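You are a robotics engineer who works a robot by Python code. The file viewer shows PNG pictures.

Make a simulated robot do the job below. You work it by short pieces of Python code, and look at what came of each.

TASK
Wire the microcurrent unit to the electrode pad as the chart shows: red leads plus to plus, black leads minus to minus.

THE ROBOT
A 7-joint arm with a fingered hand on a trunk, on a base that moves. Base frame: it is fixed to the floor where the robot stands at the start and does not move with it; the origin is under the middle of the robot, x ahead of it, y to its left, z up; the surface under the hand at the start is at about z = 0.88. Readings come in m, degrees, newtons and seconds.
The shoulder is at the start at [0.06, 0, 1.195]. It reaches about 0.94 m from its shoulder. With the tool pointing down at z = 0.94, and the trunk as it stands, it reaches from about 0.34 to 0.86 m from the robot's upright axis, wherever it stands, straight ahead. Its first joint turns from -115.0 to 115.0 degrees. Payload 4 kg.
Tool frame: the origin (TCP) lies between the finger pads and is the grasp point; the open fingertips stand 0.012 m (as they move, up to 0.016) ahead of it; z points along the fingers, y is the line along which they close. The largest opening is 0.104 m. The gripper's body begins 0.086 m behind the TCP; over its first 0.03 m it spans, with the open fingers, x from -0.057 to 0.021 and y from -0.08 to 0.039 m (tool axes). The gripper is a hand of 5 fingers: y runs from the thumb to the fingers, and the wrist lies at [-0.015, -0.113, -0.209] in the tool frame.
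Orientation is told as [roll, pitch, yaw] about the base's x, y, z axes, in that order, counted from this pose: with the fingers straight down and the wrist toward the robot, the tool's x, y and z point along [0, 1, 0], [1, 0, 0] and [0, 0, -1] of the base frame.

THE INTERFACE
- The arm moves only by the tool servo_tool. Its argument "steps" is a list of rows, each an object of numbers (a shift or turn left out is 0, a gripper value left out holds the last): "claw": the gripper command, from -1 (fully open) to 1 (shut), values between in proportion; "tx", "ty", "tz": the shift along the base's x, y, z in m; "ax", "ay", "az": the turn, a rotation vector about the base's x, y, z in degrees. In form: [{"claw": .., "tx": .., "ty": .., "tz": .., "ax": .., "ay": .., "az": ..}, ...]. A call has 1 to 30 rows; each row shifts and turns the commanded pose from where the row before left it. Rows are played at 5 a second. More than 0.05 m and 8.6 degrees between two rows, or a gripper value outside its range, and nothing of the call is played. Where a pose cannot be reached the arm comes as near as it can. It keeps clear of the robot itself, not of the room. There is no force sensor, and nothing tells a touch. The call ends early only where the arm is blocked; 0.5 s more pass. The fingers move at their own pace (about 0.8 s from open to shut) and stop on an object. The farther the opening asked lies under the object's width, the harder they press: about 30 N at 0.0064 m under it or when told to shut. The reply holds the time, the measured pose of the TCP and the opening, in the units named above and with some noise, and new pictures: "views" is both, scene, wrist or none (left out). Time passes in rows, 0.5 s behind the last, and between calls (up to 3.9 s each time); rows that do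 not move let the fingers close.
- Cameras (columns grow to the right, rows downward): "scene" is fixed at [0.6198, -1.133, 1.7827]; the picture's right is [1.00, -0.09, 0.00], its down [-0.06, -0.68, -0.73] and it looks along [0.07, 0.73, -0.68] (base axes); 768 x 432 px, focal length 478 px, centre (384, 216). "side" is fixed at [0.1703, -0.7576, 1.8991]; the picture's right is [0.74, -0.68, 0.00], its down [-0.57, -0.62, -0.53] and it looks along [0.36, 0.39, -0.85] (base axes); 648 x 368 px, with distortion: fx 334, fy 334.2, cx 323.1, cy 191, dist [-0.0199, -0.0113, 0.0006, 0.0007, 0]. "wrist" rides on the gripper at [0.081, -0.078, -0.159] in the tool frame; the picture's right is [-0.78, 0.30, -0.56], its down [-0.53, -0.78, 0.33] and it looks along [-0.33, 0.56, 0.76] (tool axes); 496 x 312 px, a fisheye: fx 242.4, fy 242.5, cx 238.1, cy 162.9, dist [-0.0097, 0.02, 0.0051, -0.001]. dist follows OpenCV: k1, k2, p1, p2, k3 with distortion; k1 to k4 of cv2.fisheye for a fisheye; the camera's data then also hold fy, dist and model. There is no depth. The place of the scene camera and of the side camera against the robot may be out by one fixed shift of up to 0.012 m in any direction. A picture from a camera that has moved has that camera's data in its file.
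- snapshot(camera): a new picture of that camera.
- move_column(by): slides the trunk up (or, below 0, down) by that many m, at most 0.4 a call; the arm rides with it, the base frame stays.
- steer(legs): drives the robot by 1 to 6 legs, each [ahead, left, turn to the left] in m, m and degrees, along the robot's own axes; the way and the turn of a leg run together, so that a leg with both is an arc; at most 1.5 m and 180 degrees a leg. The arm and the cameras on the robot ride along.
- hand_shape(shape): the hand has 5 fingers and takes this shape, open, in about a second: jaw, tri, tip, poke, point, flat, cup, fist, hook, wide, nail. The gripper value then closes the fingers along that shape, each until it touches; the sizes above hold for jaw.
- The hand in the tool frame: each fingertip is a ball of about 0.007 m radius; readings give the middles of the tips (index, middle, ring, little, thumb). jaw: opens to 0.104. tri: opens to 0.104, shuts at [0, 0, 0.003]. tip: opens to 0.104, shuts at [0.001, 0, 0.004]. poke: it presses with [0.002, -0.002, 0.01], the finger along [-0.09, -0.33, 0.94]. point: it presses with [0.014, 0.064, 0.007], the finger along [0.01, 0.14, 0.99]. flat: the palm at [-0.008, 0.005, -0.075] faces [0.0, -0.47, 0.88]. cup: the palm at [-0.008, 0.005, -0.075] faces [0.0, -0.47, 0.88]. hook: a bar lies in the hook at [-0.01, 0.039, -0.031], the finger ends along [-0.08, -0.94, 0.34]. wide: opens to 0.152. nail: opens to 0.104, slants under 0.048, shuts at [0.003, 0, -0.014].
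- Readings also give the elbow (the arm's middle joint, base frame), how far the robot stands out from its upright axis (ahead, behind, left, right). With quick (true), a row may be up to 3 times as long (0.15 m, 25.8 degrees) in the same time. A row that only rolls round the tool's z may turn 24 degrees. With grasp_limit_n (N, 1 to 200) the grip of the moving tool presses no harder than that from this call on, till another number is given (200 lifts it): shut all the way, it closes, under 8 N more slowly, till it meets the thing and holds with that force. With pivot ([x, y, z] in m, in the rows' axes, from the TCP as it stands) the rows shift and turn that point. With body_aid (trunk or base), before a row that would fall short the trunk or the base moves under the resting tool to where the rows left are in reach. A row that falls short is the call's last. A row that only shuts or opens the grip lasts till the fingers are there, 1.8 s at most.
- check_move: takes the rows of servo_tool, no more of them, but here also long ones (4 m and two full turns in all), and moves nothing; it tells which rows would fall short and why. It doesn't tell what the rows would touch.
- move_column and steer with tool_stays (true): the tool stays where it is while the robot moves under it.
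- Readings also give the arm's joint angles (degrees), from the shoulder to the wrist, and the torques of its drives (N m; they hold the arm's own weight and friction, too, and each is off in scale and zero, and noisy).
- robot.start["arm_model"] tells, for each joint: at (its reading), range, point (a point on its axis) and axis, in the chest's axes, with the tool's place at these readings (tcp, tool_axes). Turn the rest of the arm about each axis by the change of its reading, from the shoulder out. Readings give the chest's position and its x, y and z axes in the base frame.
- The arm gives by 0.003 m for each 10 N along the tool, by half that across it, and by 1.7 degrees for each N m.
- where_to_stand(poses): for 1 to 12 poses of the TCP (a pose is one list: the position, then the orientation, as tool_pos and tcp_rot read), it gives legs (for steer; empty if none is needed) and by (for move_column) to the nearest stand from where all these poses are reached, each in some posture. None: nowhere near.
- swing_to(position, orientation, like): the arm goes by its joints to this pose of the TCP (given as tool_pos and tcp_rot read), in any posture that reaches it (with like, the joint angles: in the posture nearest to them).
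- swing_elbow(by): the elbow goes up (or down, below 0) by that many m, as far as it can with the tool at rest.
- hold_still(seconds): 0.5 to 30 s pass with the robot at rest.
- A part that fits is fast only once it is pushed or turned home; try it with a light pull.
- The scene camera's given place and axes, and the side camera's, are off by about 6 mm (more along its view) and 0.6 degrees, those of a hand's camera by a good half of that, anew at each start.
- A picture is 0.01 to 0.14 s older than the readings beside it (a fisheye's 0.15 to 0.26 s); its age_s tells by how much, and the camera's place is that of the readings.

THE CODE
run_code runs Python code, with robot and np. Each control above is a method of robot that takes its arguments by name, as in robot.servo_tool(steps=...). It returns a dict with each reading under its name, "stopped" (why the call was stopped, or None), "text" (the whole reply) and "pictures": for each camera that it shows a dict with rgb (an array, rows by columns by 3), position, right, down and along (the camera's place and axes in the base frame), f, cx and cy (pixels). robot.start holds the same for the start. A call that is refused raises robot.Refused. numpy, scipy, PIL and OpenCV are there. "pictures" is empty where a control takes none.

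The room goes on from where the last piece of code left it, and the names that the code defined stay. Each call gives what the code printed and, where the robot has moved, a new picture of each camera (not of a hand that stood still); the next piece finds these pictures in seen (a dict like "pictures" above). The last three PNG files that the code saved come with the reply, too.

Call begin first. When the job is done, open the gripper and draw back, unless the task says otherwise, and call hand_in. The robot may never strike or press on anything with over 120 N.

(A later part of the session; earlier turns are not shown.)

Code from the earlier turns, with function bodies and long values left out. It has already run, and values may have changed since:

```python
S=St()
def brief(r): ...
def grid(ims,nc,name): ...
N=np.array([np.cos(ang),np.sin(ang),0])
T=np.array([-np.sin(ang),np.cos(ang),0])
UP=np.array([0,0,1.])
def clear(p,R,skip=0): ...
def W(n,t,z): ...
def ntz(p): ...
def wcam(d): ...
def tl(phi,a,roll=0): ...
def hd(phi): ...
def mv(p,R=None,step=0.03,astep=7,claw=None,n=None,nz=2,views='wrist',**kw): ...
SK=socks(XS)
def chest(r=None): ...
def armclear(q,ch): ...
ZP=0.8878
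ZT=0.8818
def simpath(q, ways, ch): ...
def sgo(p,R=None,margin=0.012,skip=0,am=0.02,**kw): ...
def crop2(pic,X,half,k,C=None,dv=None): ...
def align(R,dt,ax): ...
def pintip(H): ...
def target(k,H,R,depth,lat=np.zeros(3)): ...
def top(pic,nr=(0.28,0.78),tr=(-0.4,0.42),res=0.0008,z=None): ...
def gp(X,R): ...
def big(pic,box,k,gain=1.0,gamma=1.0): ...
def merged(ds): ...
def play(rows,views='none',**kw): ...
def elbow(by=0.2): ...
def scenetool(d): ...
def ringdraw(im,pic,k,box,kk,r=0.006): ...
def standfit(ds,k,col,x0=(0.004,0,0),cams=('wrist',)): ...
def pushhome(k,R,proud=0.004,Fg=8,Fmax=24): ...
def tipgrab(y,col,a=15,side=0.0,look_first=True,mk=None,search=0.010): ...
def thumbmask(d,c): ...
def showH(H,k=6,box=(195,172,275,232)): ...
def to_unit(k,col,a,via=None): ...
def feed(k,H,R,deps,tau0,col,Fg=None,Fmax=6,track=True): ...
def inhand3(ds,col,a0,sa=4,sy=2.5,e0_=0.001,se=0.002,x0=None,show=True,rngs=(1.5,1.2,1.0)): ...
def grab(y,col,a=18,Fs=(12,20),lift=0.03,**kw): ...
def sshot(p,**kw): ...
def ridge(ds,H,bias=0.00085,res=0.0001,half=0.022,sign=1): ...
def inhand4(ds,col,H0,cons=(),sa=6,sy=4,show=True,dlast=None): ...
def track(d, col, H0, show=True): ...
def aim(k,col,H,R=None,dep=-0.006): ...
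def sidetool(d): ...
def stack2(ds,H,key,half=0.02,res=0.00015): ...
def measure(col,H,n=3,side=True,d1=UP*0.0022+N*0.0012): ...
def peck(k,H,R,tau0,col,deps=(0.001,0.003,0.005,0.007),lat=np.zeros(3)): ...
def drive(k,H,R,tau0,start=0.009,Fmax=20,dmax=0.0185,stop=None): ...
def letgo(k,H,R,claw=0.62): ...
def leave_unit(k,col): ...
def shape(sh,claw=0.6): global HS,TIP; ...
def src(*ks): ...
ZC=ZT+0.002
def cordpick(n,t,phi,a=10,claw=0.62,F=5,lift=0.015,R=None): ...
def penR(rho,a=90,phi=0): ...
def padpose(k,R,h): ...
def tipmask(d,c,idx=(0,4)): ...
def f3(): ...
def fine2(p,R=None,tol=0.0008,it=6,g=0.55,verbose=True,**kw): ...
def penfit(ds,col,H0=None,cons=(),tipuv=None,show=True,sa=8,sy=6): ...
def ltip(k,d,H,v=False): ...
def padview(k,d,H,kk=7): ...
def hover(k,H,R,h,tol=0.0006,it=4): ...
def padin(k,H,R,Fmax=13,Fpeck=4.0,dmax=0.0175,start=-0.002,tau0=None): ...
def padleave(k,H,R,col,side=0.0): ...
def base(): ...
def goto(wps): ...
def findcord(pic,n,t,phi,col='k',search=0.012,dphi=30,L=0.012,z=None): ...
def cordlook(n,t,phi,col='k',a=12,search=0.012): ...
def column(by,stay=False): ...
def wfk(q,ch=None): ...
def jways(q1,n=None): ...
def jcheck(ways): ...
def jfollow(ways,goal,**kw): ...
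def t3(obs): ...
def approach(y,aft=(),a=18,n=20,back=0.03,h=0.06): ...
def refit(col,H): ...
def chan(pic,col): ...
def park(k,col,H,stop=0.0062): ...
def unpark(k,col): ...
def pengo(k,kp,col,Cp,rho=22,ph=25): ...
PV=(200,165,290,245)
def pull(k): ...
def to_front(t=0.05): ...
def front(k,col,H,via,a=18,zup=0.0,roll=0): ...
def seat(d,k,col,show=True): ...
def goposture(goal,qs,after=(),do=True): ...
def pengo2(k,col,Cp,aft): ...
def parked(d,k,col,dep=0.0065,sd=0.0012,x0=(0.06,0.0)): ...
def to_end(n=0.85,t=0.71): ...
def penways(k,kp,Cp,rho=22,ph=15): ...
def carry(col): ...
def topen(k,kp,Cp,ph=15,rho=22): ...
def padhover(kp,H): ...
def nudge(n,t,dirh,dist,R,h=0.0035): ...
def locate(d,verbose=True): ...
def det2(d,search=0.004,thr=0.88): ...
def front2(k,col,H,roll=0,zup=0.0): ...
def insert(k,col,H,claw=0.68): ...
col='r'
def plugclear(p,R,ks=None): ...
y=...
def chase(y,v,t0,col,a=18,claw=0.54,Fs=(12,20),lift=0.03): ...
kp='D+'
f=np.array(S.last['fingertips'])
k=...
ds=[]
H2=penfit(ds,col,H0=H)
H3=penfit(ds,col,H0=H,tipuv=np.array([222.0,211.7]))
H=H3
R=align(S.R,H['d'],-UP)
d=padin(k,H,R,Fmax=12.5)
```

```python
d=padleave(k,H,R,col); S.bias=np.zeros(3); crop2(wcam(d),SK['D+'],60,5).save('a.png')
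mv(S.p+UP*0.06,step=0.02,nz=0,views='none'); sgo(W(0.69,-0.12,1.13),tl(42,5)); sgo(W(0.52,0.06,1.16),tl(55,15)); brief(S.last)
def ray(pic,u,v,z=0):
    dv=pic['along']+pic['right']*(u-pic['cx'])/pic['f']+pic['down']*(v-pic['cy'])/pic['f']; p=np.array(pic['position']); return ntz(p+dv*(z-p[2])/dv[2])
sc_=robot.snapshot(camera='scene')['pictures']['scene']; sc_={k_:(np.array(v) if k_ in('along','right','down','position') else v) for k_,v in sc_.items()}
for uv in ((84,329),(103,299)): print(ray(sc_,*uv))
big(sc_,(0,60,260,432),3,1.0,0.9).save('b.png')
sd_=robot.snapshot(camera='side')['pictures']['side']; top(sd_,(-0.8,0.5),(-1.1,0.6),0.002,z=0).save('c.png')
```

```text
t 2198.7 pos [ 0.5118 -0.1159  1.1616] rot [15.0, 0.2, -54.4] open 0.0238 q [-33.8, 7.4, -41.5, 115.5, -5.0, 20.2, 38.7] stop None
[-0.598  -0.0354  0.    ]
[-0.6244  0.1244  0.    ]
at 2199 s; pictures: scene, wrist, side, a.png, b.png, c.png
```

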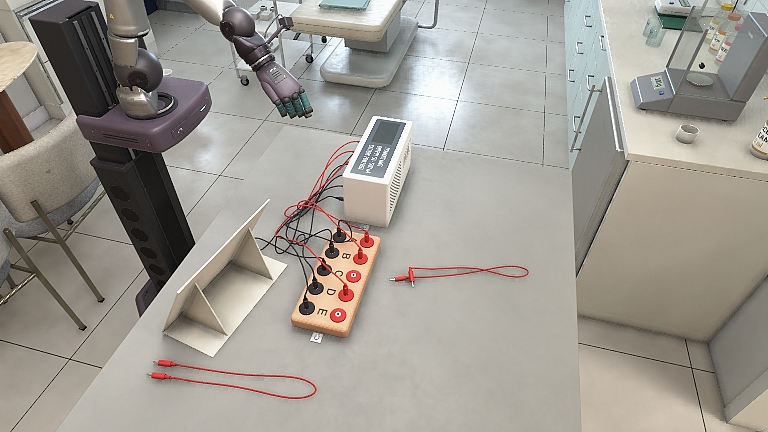

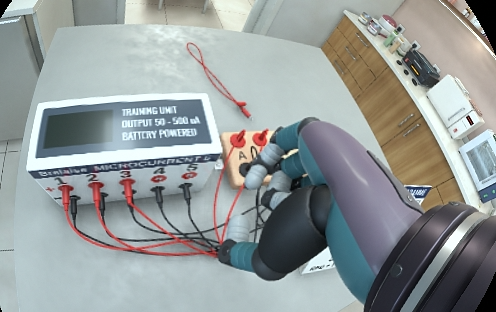

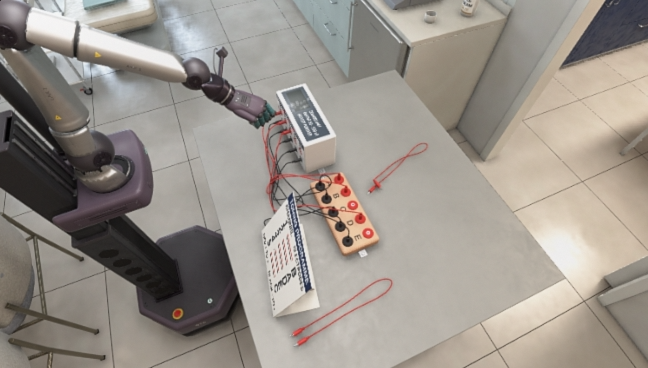

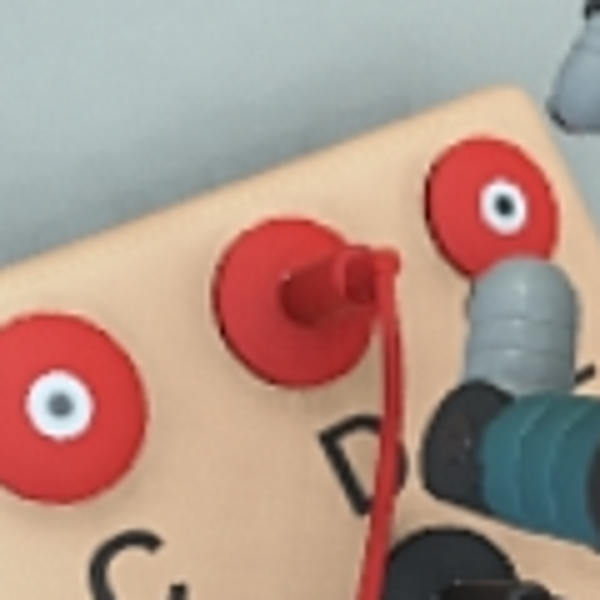

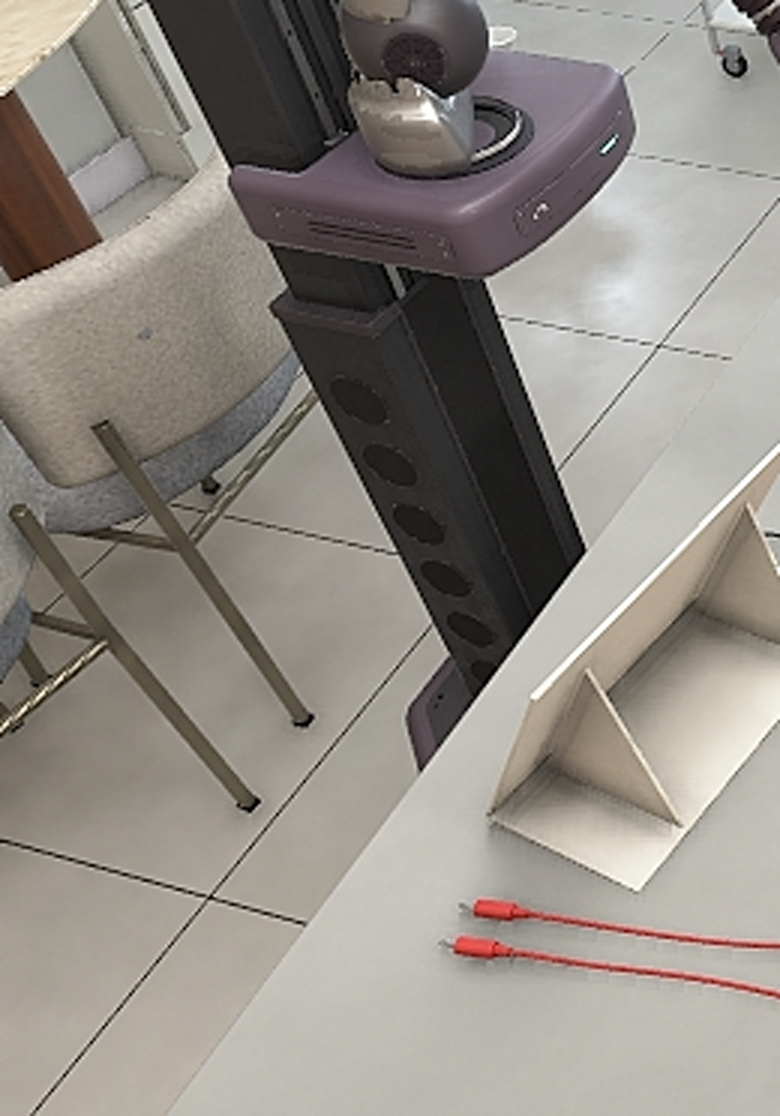

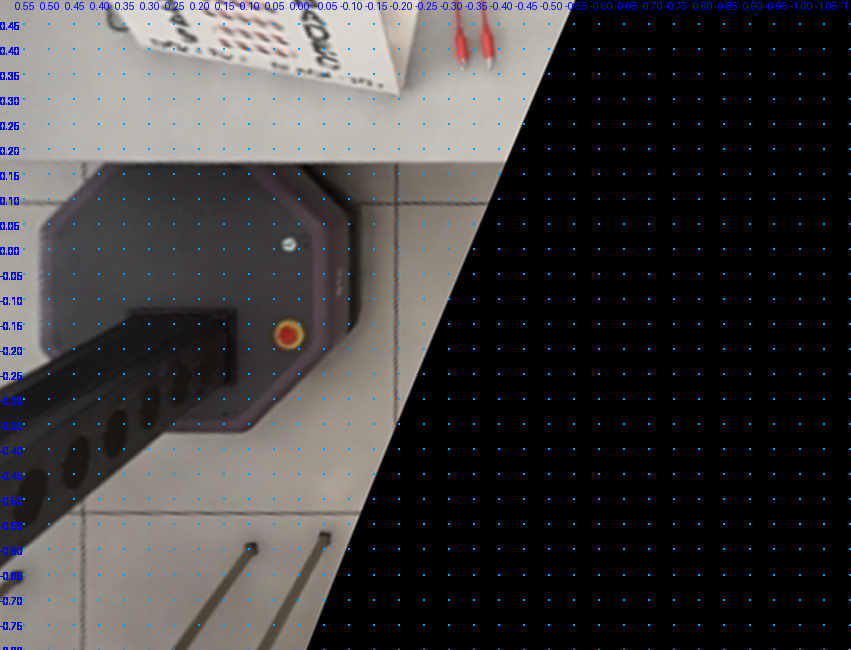

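```python
sgo(W(0.42,0.10,1.20),tl(30,18)); brief(S.last); print(armclear(S.last['joint angles'],chest()))
goto([(-0.04,0.097,0)]); goto([(-0.04,-0.50,0)]); d=mv(S.p); brief(S.last); print(ntz(S.p))
top(robot.snapshot(camera='side')['pictures']['side'],(0.3,0.85),(-0.7,-0.25),0.0007,z=ZC).save('a.png')
top(wcam(d),(0.3,0.85),(-0.7,-0.25),0.0007,z=ZC).save('b.png')
```

```text
t 2200.2 pos [ 0.4295 -0.0444  1.199 ] rot [18.1, -0.2, -79.5] open 0.0238 q [-52.5, -14.4, -32.7, 125.7, -53.6, 54.3, 113.3] stop None
{'table': 0.328, 'unit': 0.441, 'pad': 0.567, 'chart': 0.457, 'chartback': 0.507}
steer None [-0.039  0.095 -0.1  ]
steer None [-0.035 -0.504  0.4  ]
t 2207.3 pos [ 0.203  -0.5983  1.1983] rot [17.9, -0.1, -78.6] open 0.0238 q [-52.5, -14.3, -32.6, 125.7, -53.3, 54.3, 113.3] stop None
[ 0.389  -0.4979  1.1986]
at 2207 s; pictures: scene, wrist, side, a.png, b.png
```

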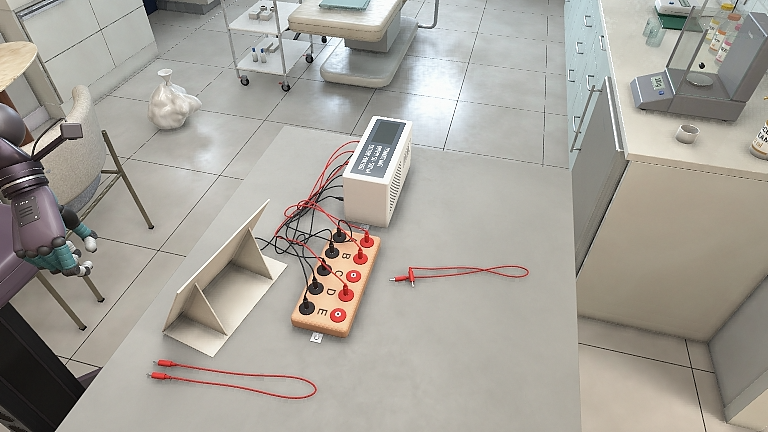

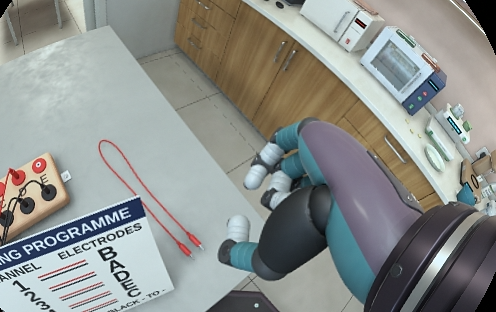

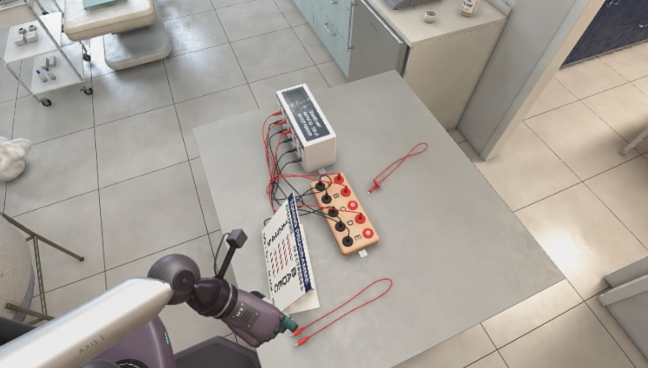

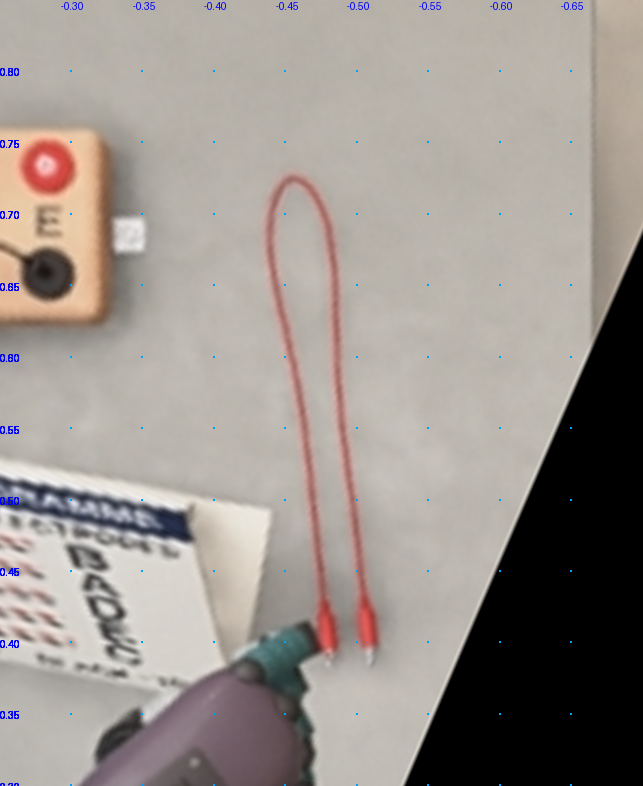

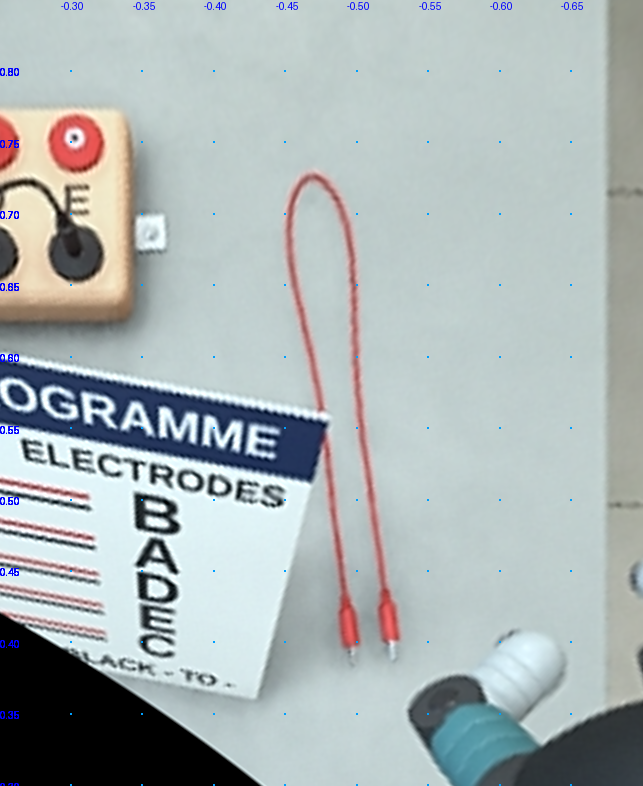

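```python
sgo(W(0.58,-0.55,1.14),tl(15,18)); elbow(0.1)
y,sc=cordlook(0.68,-0.495,6,'r',a=18); S.im0.save('a.png'); print(armclear(S.last['joint angles'],chest()), clear(*gp(W(y[0],y[1],ZP),tl(y[2],18)),skip=2))
print(simpath(np.array(S.last['joint angles']),[(S.p,S.R),gp(W(y[0],y[1],ZP),tl(y[2],18))],chest()))
```

```text
elbow [0.0171, -0.4661, 1.5031] [-25.9, 27.7, -28.0, 94.5, -31.7, 41.0, 105.7] None
Traceback (most recent call last):
  File "code256", line 2, in <module>
    y,sc=cordlook(0.68,-0.495,6,'r',a=18); S.im0.save('a.png'); print(armclear(S.last['joint angles'],chest()), clear(*gp(W(y[0],y[1],ZP),tl(y[2],18)),skip=2))
         ~~~~~~~~^^^^^^^^^^^^^^^^^^^^^^^^
  File "code138", line 10, in cordlook
    R=tl(phi,a); goal=gp(W(n,t,ZP+0.05)-hd(phi)*0.035,R); ways=plan(goal,n=10,after=[gp(W(n,t,ZP),R)],zmin=0.97,spread=(0.02,0.2),show=False); follow(ways); d=mv(S.p)
                                                                                                                                               ~~~~~~^^^^^^
  File "code65", line 3, in follow
    for p_,R_ in ways[1:]: sgo(p_,R_,margin=0.003,**kw)
                           ~~~^^^^^^^^^^^^^^^^^^^^^^^^^
  File "code28", line 11, in sgo
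    if cl<am: raise RuntimeError('arm too near %.3f %s'%(cl,q))
              ^^^^^^^^^^^^^^^^^^^^^^^^^^^^^^^^^^^^^^^^^^^^^^^^^
RuntimeError: arm too near 0.017 [-27.6426  62.8693 -26.8787  76.7688 -26.8696  37.3695 127.8849]
at 2210 s; pictures: scene, wrist, side
```

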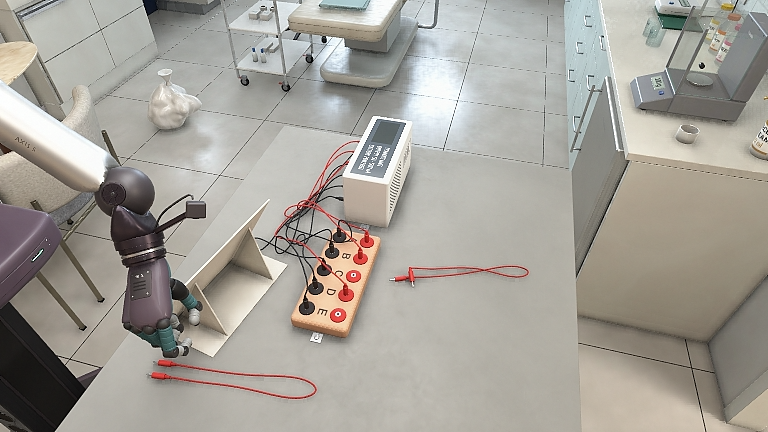

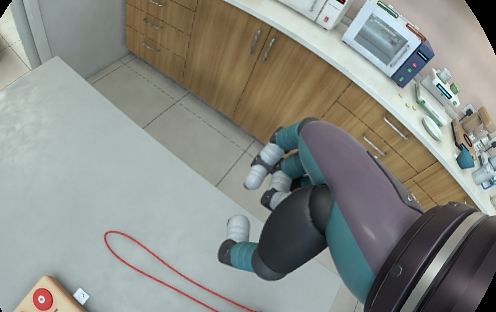

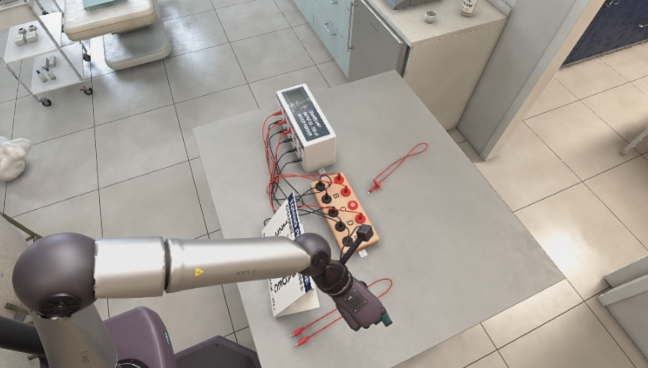

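```python
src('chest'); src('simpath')
ch=chest(); q=np.array(S.last['joint angles']); Rg=tl(6,18)
for dt in (0,-0.15,-0.25):
    for dz in (0,0.1,0.2):
        ch2=(ch[0]+T*dt+UP*dz,)+tuple(ch[1:]); p0=S.p+T*dt+UP*dz
        qe,mg,cl,we=simpath(q,[(p0,S.R),gp(W(0.645,-0.5,ZP+0.05),Rg),gp(W(0.68,-0.495,ZP),Rg)],ch2); print(dt,dz,qe.round(),round(mg),cl,round(we,4))
```

```text
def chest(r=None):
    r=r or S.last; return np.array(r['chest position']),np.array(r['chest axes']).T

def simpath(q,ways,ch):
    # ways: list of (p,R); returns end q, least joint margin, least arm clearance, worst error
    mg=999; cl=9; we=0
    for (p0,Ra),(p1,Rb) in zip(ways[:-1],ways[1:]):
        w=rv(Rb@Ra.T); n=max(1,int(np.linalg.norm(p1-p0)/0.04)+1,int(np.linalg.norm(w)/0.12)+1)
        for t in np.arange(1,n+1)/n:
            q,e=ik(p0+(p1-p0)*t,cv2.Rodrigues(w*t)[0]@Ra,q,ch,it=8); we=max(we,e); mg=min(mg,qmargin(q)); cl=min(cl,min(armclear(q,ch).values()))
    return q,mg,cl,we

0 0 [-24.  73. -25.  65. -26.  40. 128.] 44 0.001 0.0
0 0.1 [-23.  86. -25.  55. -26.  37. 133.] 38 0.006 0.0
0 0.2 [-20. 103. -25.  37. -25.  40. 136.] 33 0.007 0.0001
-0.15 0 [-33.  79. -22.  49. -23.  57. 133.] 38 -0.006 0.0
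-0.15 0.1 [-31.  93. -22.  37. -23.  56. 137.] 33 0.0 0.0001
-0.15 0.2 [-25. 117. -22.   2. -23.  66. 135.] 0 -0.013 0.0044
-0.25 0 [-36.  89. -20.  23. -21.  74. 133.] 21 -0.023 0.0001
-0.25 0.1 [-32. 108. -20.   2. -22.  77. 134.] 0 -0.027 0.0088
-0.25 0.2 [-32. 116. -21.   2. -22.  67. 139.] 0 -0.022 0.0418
at 2210 s; pictures: none, as the robot has not moved
```

```python
for dt,dn in ((0,0),(0,0.035),(-0.12,0.035)):
  for phi,a in ((6,5),(20,10),(30,10),(30,18),(40,10),(40,18)):
    Rg=tl(phi,a); ch2=(ch[0]+T*dt+N*dn,)+tuple(ch[1:]); p0=S.p+T*dt+N*dn
    qe,mg,cl,we=simpath(q,[(p0,S.R),gp(W(0.685,-0.494,ZP+0.05)-hd(phi)*0.035,Rg),gp(W(0.685,-0.494,ZP),Rg)],ch2); print(dt,dn,phi,a,qe.round(),round(mg),cl,round(we,4),clear(*gp(W(0.685,-0.494,ZP),Rg))['table'])
```

```text
0 0 6 5 [-19.  77. -20.  49. -22.  58. 112.] 47 0.025 0.0 -0.003
0 0 20 10 [-20.  71. -21.  64. -28.  37. 111.] 51 0.014 0.0 -0.003
0 0 30 10 [-19.  69. -20.  69. -32.  28. 105.] 51 0.009 0.0 -0.003
0 0 30 18 [-22.  69. -26.  75. -34.  17. 115.] 50 -0.007 0.0 -0.003
0 0 40 10 [-18.  67. -19.  73. -35.  20.  99.] 50 0.007 0.0 -0.003
0 0 40 18 [-20.  68. -25.  78. -36.   8. 108.] 50 -0.007 0.0 -0.003
0 0.035 6 5 [-22.  72. -21.  61. -23.  52. 116.] 51 0.036 0.0 -0.003
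0 0.035 20 10 [-24.  67. -23.  74. -30.  33. 115.] 50 0.02 0.0 -0.003
0 0.035 30 10 [-23.  66. -23.  78. -34.  23. 110.] 50 0.015 0.0 -0.003
0 0.035 30 18 [-27.  67. -30.  84. -36.  12. 121.] 49 -0.003 0.0 -0.003
0 0.035 40 10 [-22.  65. -24.  82. -37.  14. 105.] 49 0.012 0.0 -0.003
0 0.035 40 18 [-26.  66. -31.  86. -37.   2. 114.] 49 -0.004 0.0 -0.003
-0.12 0.035 6 5 [-30.  77. -18.  49. -21.  65. 121.] 47 0.029 0.0 -0.003
-0.12 0.035 20 10 [-32.  71. -20.  64. -28.  45. 120.] 50 0.017 0.0 -0.003
-0.12 0.035 30 10 [-32.  69. -20.  70. -32.  36. 116.] 49 0.012 0.0 -0.003
-0.12 0.035 30 18 [-36.  68. -25.  76. -35.  25. 126.] 46 -0.006 0.0 -0.003
-0.12 0.035 40 10 [-31.  67. -20.  74. -36.  27. 111.] 49 0.009 0.0 -0.003
-0.12 0.035 40 18 [-35.  67. -27.  80. -38.  15. 122.] 49 -0.006 0.0 -0.003
at 2210 s; pictures: none, as the robot has not moved
```

```python
for a in (0,3,5,8): print(a,clear(*gp(W(0.685,-0.494,ZP),tl(4,a)),skip=2))
goto([(-0.008,-0.50,0)])
Rg=tl(4,3); sgo(*gp(W(0.67,-0.50,1.08),Rg),margin=0.003); elbow(0.1)
print(simpath(np.array(S.last['joint angles']),[(S.p,S.R),gp(W(0.66,-0.497,ZP+0.05),Rg),gp(W(0.685,-0.494,ZP),Rg)],chest()))
sgo(*gp(W(0.66,-0.497,ZP+0.05),Rg),margin=0.003); d=mv(S.p)
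y,sc=findcord(wcam(d),0.682,-0.495,5,'r',0.012); print(y,sc); print(armclear(S.last['joint angles'],chest()))
top(wcam(d),(0.6,0.76),(-0.56,-0.40),0.0004,z=ZC).save('a.png')
```

```text
0 {'table': 0.004, 'unit': 0.339, 'pad': 0.092, 'chart': 0.112, 'chartback': 0.124}
3 {'table': 0.004, 'unit': 0.339, 'pad': 0.092, 'chart': 0.102, 'chartback': 0.115}
5 {'table': 0.004, 'unit': 0.34, 'pad': 0.092, 'chart': 0.096, 'chartback': 0.109}
8 {'table': 0.004, 'unit': 0.34, 'pad': 0.092, 'chart': 0.086, 'chartback': 0.1}
steer None [-0.01 -0.5   0.7 ]
elbow [0.1526, -0.4975, 1.4141] [-16.8, 50.5, -12.7, 63.9, -29.6, 69.7, 107.5] None
(array([-16.3797,  72.7324, -12.4368,  56.29  , -29.7836,  58.513 , 117.3203]), 48.436826825056, 0.042, np.float64(1.335532265254832e-05))
[ 0.6822 -0.4966  8.    ] 103
{'table': 0.207, 'unit': 0.356, 'pad': 0.171, 'chart': 0.07, 'chartback': 0.134}
at 2217 s; pictures: scene, wrist, side, a.png
```

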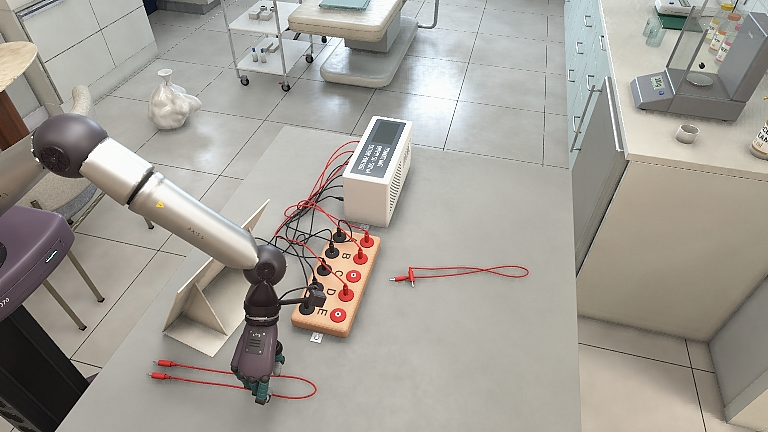

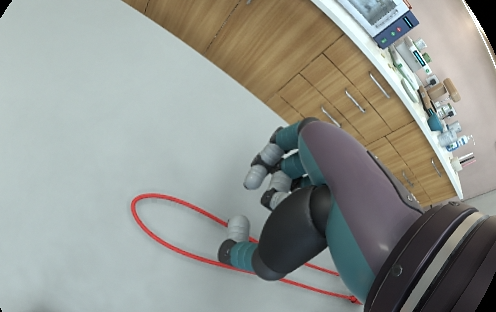

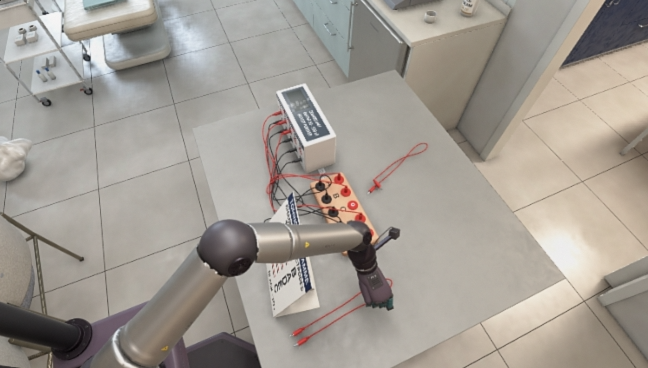

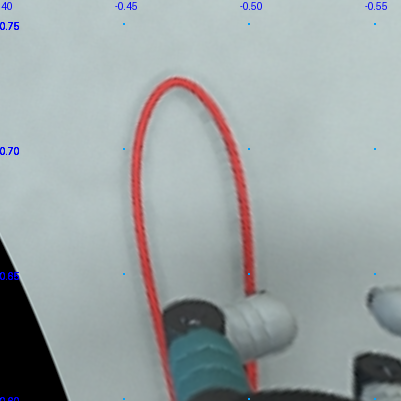

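```python
d=cordpick(y[0]+0.002,y[1]+0.0003,6,4,lift=0.02); print(armclear(S.last['joint angles'],chest()))
```

```text
down z/F 2.8/0.1 0.9/-0.4 -0.1/-0.5 -0.7/0.3 err [-0.4 -0.5 -0.7]
open 0.0000 idx [0.0044, 0.0041, -0.0129] thb [0.0022, -0.0091, -0.0148]
open 0.0000 idx [0.0041, 0.0023, -0.014] thb [0.0033, -0.0101, -0.0151]
{'table': 0.171, 'unit': 0.349, 'pad': 0.136, 'chart': 0.052, 'chartback': 0.116}
at 2227 s; pictures: scene, wrist, side, a.png
```

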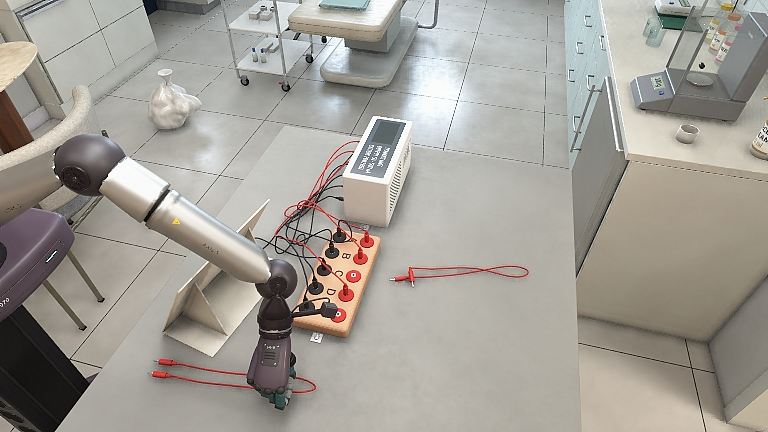

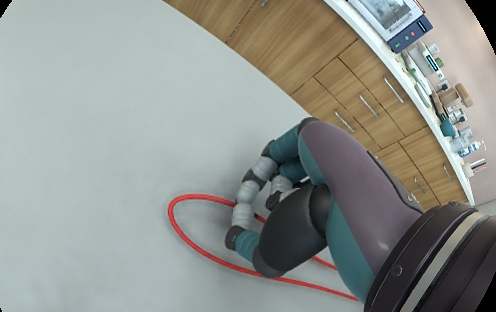

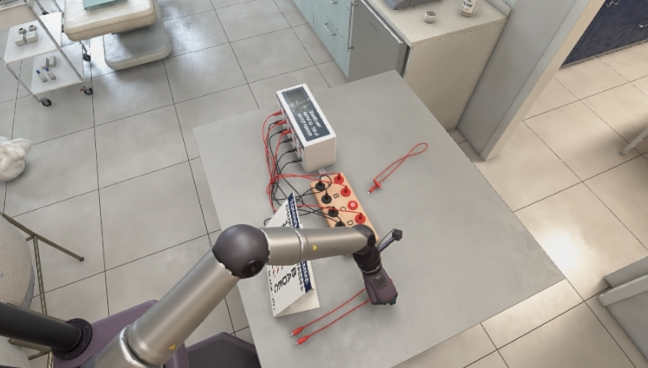

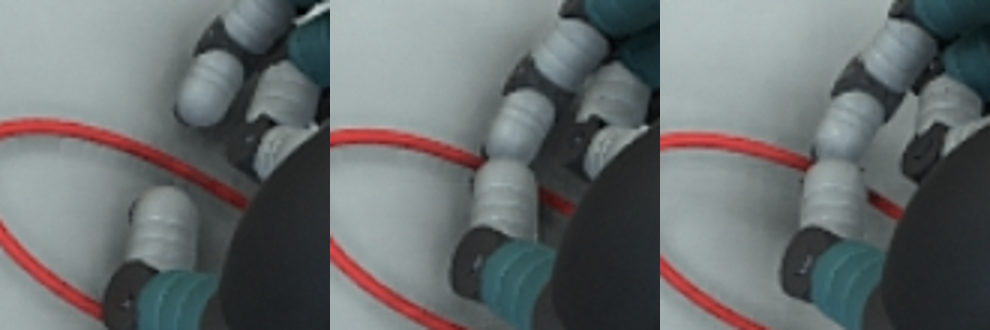

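```python
sgo(*gp(W(0.665,-0.51,1.0),tl(6,8)),margin=0.004,step=0.02); sgo(*gp(W(0.62,-0.53,1.10),tl(12,16)),margin=0.004,step=0.02)
column(0.2); d=mv(S.p); print(ntz(S.p),S.last['chest position']); brief(S.last)
q=np.array(S.last['joint angles']); ch=chest()
for z in (1.35,1.42,1.5): print(z,simpath(q,[(S.p,S.R),(W(0.55,-0.53,z),tl(25,22))],ch))
```

```text
column [-0.1709, -0.4696, 1.3917] [-0.6 -0.9 -1. ]
[ 0.6214 -0.5297  1.2857] [-0.171, -0.4696, 1.3917]
t 2234.3 pos [ 0.411  -0.7056  1.2864] rot [15.9, 0.0, -97.4] open 0.0 q [-19.9, 34.1, -17.4, 91.9, -39.0, 44.0, 116.9] stop None
1.35 (array([-21.7278,  13.1866, -19.3042, 111.2678, -47.1502,  32.3998, 112.5812]), 31.186564365942985, 0.361, np.float64(2.4534739167313097e-05))
1.42 (array([-19.3235,   7.141 , -15.9746, 105.0059, -39.7363,  42.1836, 101.0119]), 25.14104836415028, 0.374, np.float64(2.3827482344850155e-05))
1.5 (array([-18.1262,   3.475 , -14.2234,  95.2376, -33.9539,  53.2884,  91.0587]), 21.474987006774434, 0.378, np.float64(1.2722972171701014e-05))
at 2234 s; pictures: scene, wrist, side
```

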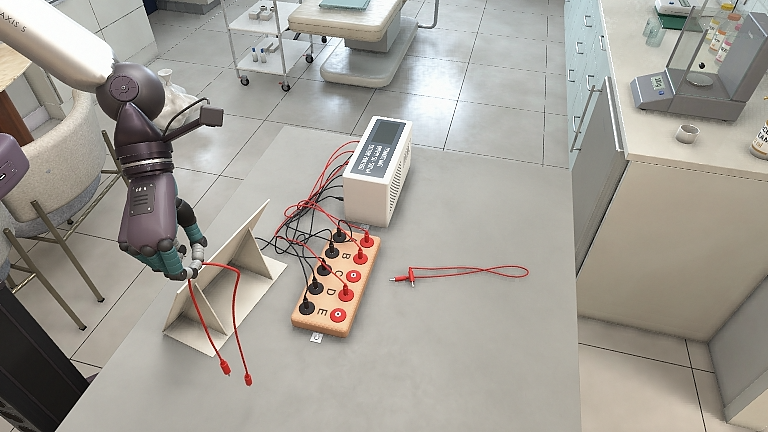

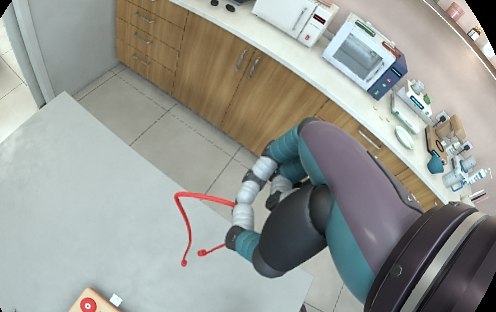

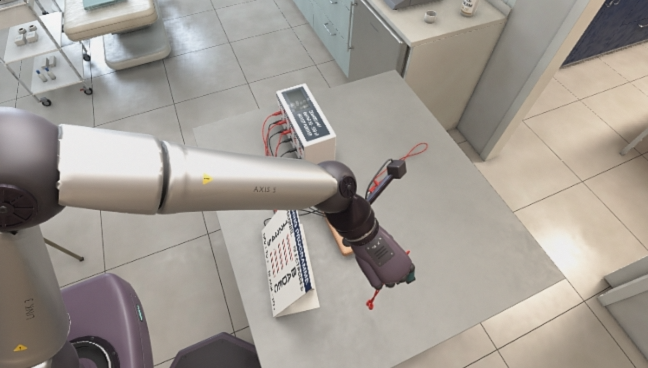

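```python
sgo(W(0.60,-0.53,1.42),tl(20,20),step=0.02); sgo(W(0.57,-0.52,1.53),tl(25,22),step=0.02); mv(S.p,nz=5,views='none')
goto([(-0.06,-0.48,0)]); goto([(-0.06,0.097,0)]); print(ntz(S.p))
sgo(W(0.48,0.28,1.45),tl(25,22),step=0.02); sgo(W(0.475,0.33,1.29),tl(25,22),step=0.015); robot.hold_still(seconds=3); d=mv(S.p); brief(S.last)
```

```text
steer None [-0.056 -0.478  0.7  ]
steer None [-0.06   0.099  0.   ]
[0.5166 0.0777 1.5299]
t 2258.8 pos [0.5582 0.1539 1.29  ] rot [21.7, -0.1, -84.3] open 0.0 q [-43.3, 30.0, -3.9, 98.1, -50.5, 55.0, 144.1] stop None
at 2259 s; pictures: scene, wrist, side
```

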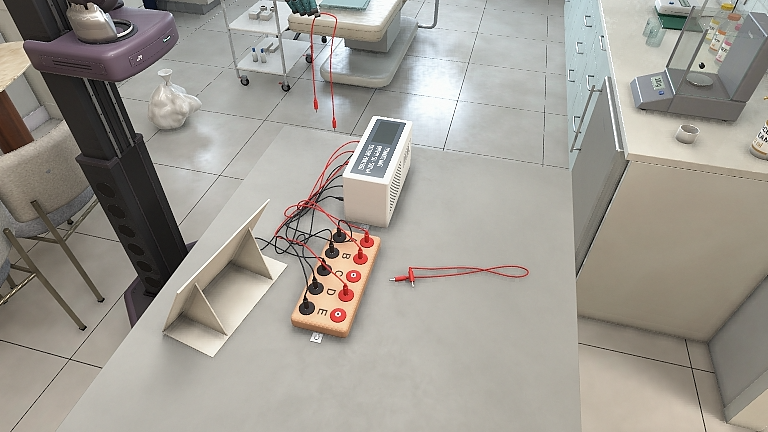

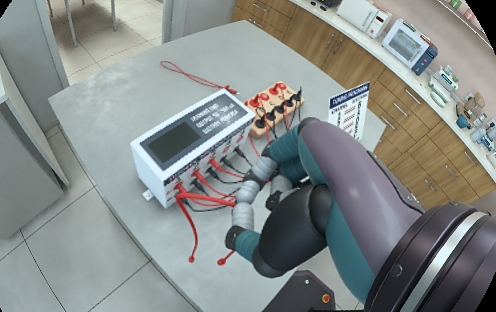

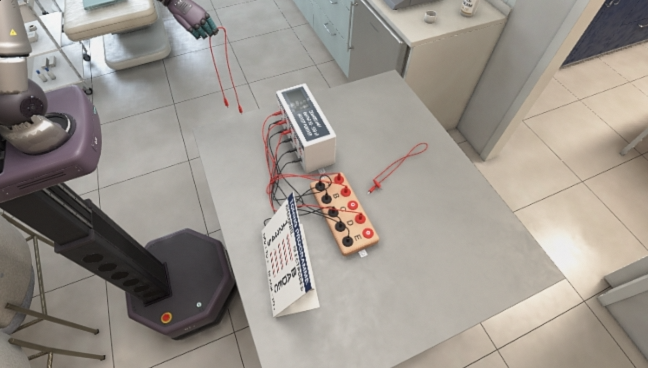

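```python
grid([big(seen['scene'],(300,85,350,140),8,1.0,0.9),big(seen['side'],(210,85,260,125),8,1.0,0.9),big(seen['wrist'],(180,235,240,280),7,1.0,0.9)],3,'a.png')
wc=wcam(d)
print(t3([(seen['scene'],np.array([334,123.])),(seen['side'],np.array([240.3,108.5])),(wc,np.array([191,259.]))]))
print(t3([(seen['scene'],np.array([315.5,104.])),(seen['side'],np.array([226,102.])),(wc,np.array([221,261.]))])); print(ntz(S.p))
```

```text
Traceback (most recent call last):
  File "code263", line 3, in <module>
    print(t3([(seen['scene'],np.array([334,123.])),(seen['side'],np.array([240.3,108.5])),(wc,np.array([191,259.]))]))
          ~~^^^^^^^^^^^^^^^^^^^^^^^^^^^^^^^^^^^^^^^^^^^^^^^^^^^^^^^^^^^^^^^^^^^^^^^^^^^^^^^^^^^^^^^^^^^^^^^^^^^^^^^^^
  File "code145", line 3, in t3
    o=tri(obs); X=o[0] if isinstance(o,tuple) else o; return ntz(X).round(3),[np.linalg.norm(proj(p_,X)[0]-uv).round(1) for p_,uv in obs]
  File "code2", line 35, in tri
    d=ray(p,uv)[0]; M=np.eye(3)-np.outer(d,d); A+=M; b+=M@p['position']
      ~~~^^^^^^
TypeError: ray() missing 1 required positional argument: 'v'
at 2259 s; pictures: a.png
```

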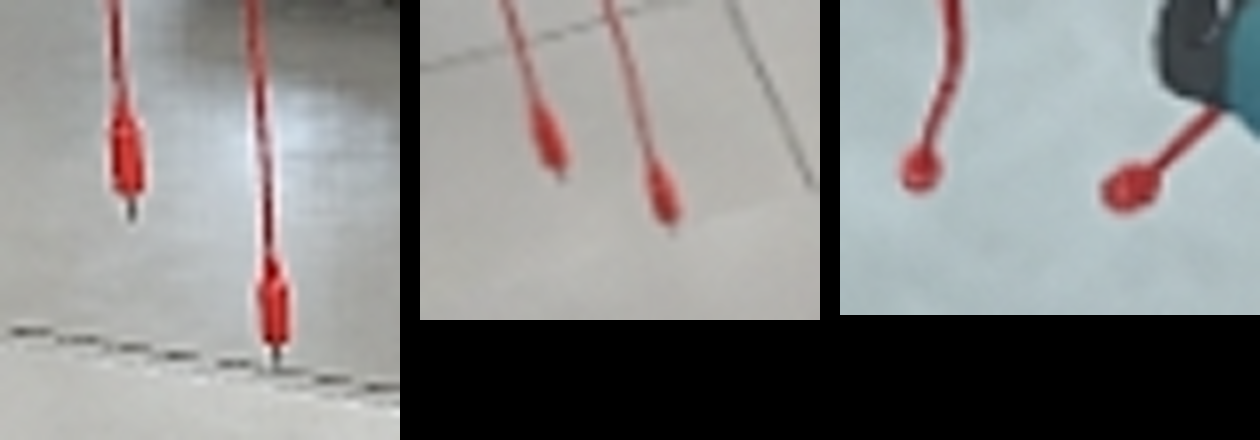

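```python
import linecache
L_=linecache.getlines('code2')
txt=''.join(L_); i0=txt.index('def ray('); i1=txt.index('def onz('); exec(txt[i0:i1])
a1=t3([(seen['scene'],np.array([333.7,123.5])),(seen['side'],np.array([240.,108.8])),(wc,np.array([190.8,259.]))]); print(a1)
a2=t3([(seen['scene'],np.array([315.4,104.5])),(seen['side'],np.array([225.8,102.])),(wc,np.array([220.5,261.3]))]); print(a2); print(ntz(S.p))
```

```text
(array([0.493, 0.344, 0.975]), [np.float64(0.2), np.float64(0.3), np.float64(0.5)])
(array([0.449, 0.32 , 1.049]), [np.float64(0.2), np.float64(0.4), np.float64(1.1)])
[0.475 0.33  1.29 ]
at 2259 s; pictures: none, as the robot has not moved
```

```python
def laydown(offL,nP=0.51,tP=0.365):
    R=S.R; dv=hd(90); Pp=W(nP,tP,ZT+0.027)-(offL[0]*N+offL[1]*T+offL[2]*UP)
    sgo(Pp+dv*0.006+UP*0.008,R,step=0.01,nz=4)
    for w in (Pp-dv*0.04-UP*0.03,Pp-dv*0.10-UP*0.085,Pp-dv*0.19-UP*0.17-N*0.02): sgo(w,R,step=0.012)
    sgo(W(nP-0.075,0.105,1.0),tl(40,18),step=0.015); brief(S.last)
laydown([0.018,0.014,-0.315]); d=mv(S.p)
```

```text
t 2270.8 pos [ 0.4476 -0.047   1.0009] rot [18.0, -0.1, -69.3] open 0.0 q [-63.1, 94.1, -55.2, 118.4, -26.4, -33.9, 145.0] stop None
at 2272 s; pictures: scene, wrist, side
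```

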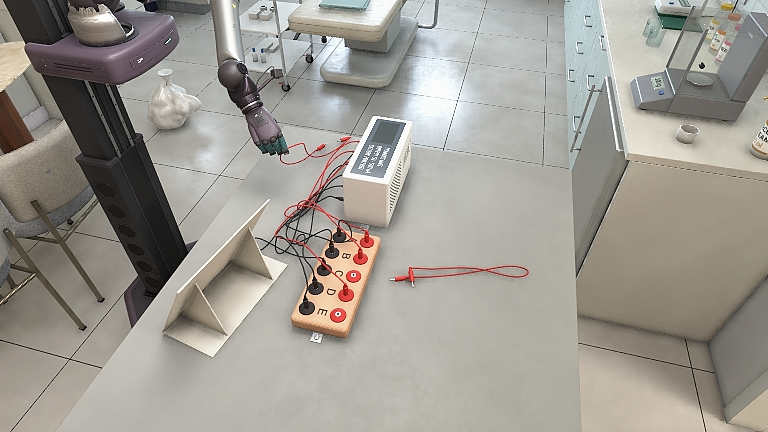

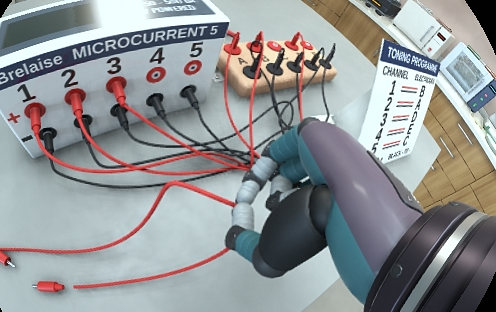

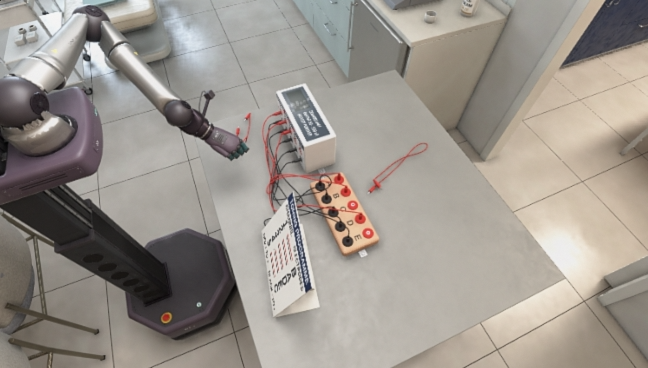

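```python
grid([big(seen['wrist'],(0,235,110,305),6,1.0,0.9),big(seen['scene'],(275,125,365,175),7,1.0,0.9)],2,'a.png')
top(seen['side'],(0.3,0.66),(0.0,0.45),0.0006).save('b.png'); top(seen['scene'],(0.3,0.66),(0.0,0.45),0.0006).save('c.png')
```

```text
at 2272 s; pictures: a.png, b.png, c.png
```

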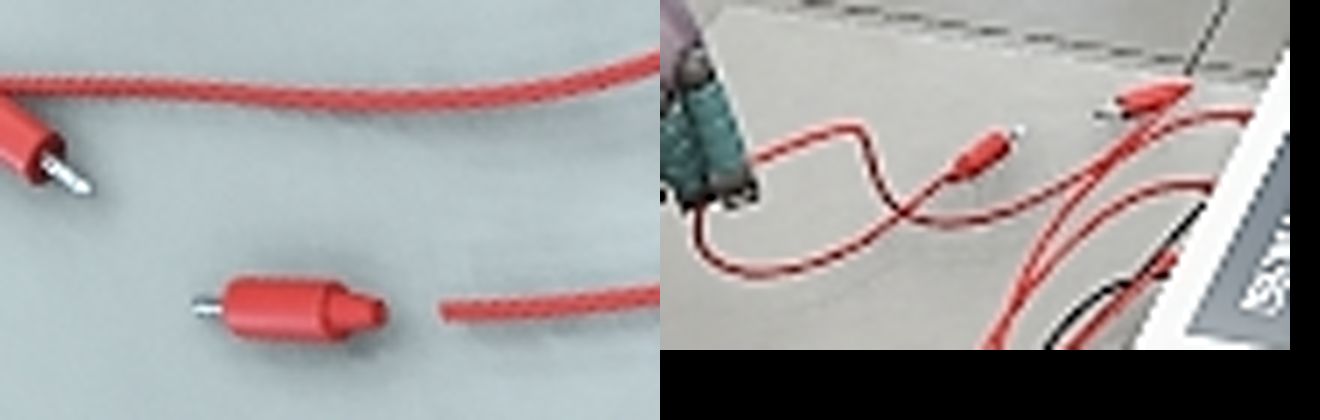

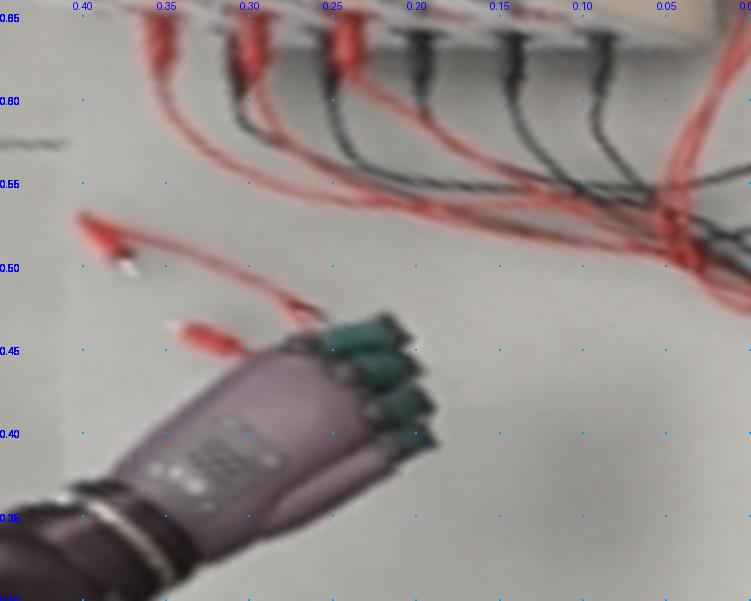

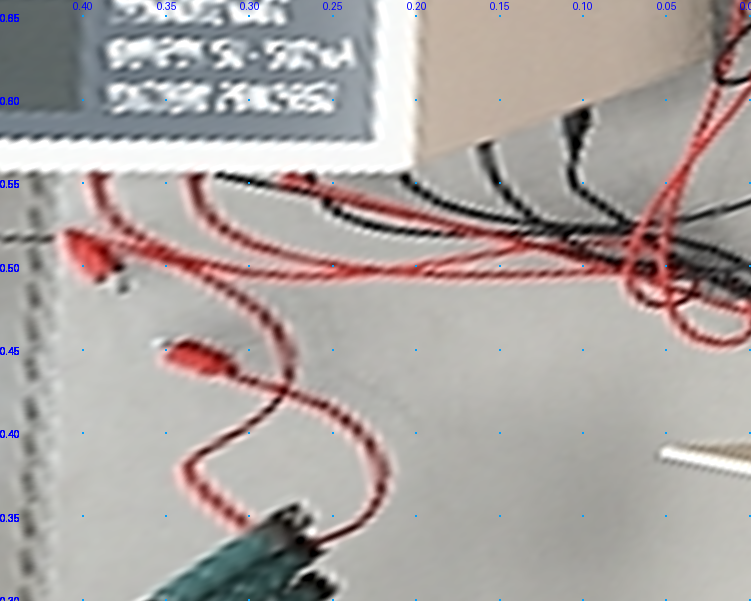

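```python
sgo(W(0.425,0.04,0.99),tl(45,18),step=0.008); column(-0.2,stay=True); d=mv(S.p); brief(S.last)
big(d['wrist'],(0,200,150,312),5,1.0,0.9).save('a.png')
top(robot.snapshot(camera='side')['pictures']['side'],(0.3,0.66),(-0.1,0.45),0.0007).save('b.png')
```

```text
column [-0.0222, 0.116, 1.193] [ 2.2 -1.9  1.8]
t 2278.4 pos [ 0.4159 -0.1052  0.9915] rot [18.2, -0.1, -64.0] open 0.0 q [-56.4, 75.7, -81.6, 130.8, -56.7, -52.6, 140.4] stop None
at 2278 s; pictures: scene, wrist, side, a.png, b.png
```

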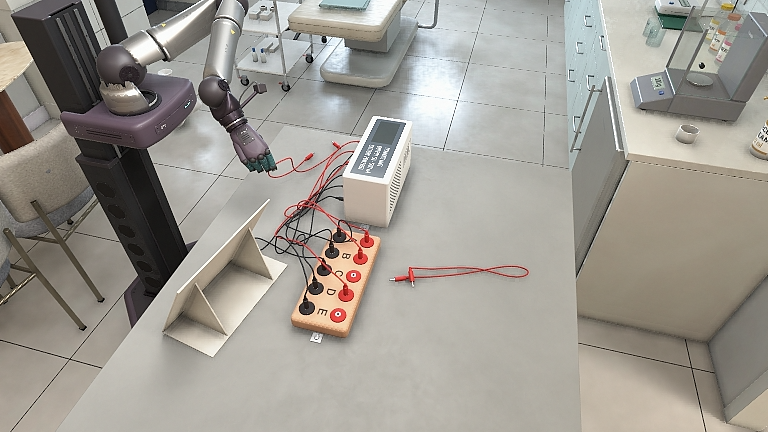

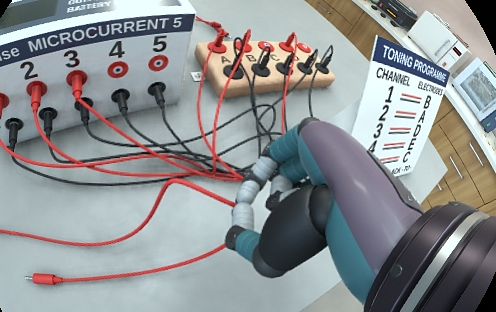

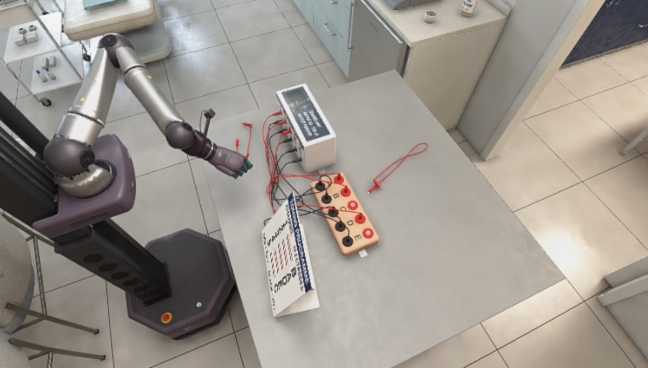

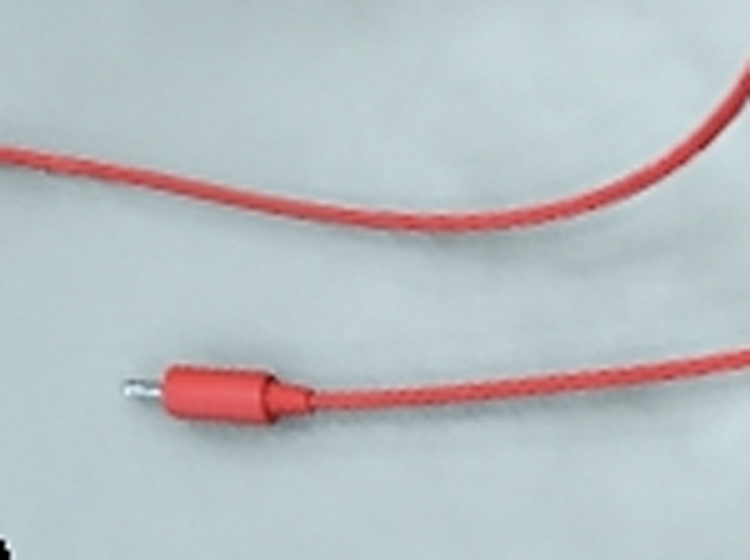

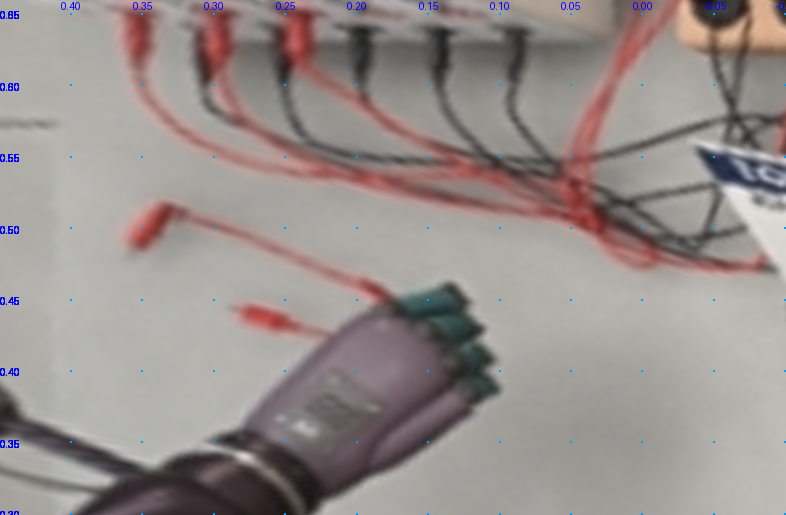

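```python
elbow(0.1)
sgo(W(0.40,-0.03,0.95),tl(50,18),step=0.008); sgo(W(0.395,-0.05,0.905),tl(52,18),step=0.008,margin=0.004)
play([dict(claw=0.55)],grasp_limit_n=200); sgo(S.p+UP*0.05,margin=0.003,step=0.015); d=mv(S.p+UP*0.04+T*0.06); brief(S.last)
top(wcam(d),(0.28,0.6),(-0.1,0.42),0.0006).save('a.png')
top(robot.snapshot(camera='side')['pictures']['side'],(0.28,0.6),(-0.1,0.42),0.0006).save('b.png')
```

```text
elbow [0.2834, 0.2535, 1.3819] [-51.8, 57.4, -71.2, 130.8, -55.0, -36.9, 125.7] None
t 2288.5 pos [ 0.3788 -0.1215  0.9967] rot [17.8, -0.2, -57.3] open 0.0238 q [-45.7, 60.4, -75.7, 134.5, -55.0, -52.0, 114.6] stop None
at 2289 s; pictures: scene, wrist, side, a.png, b.png
```

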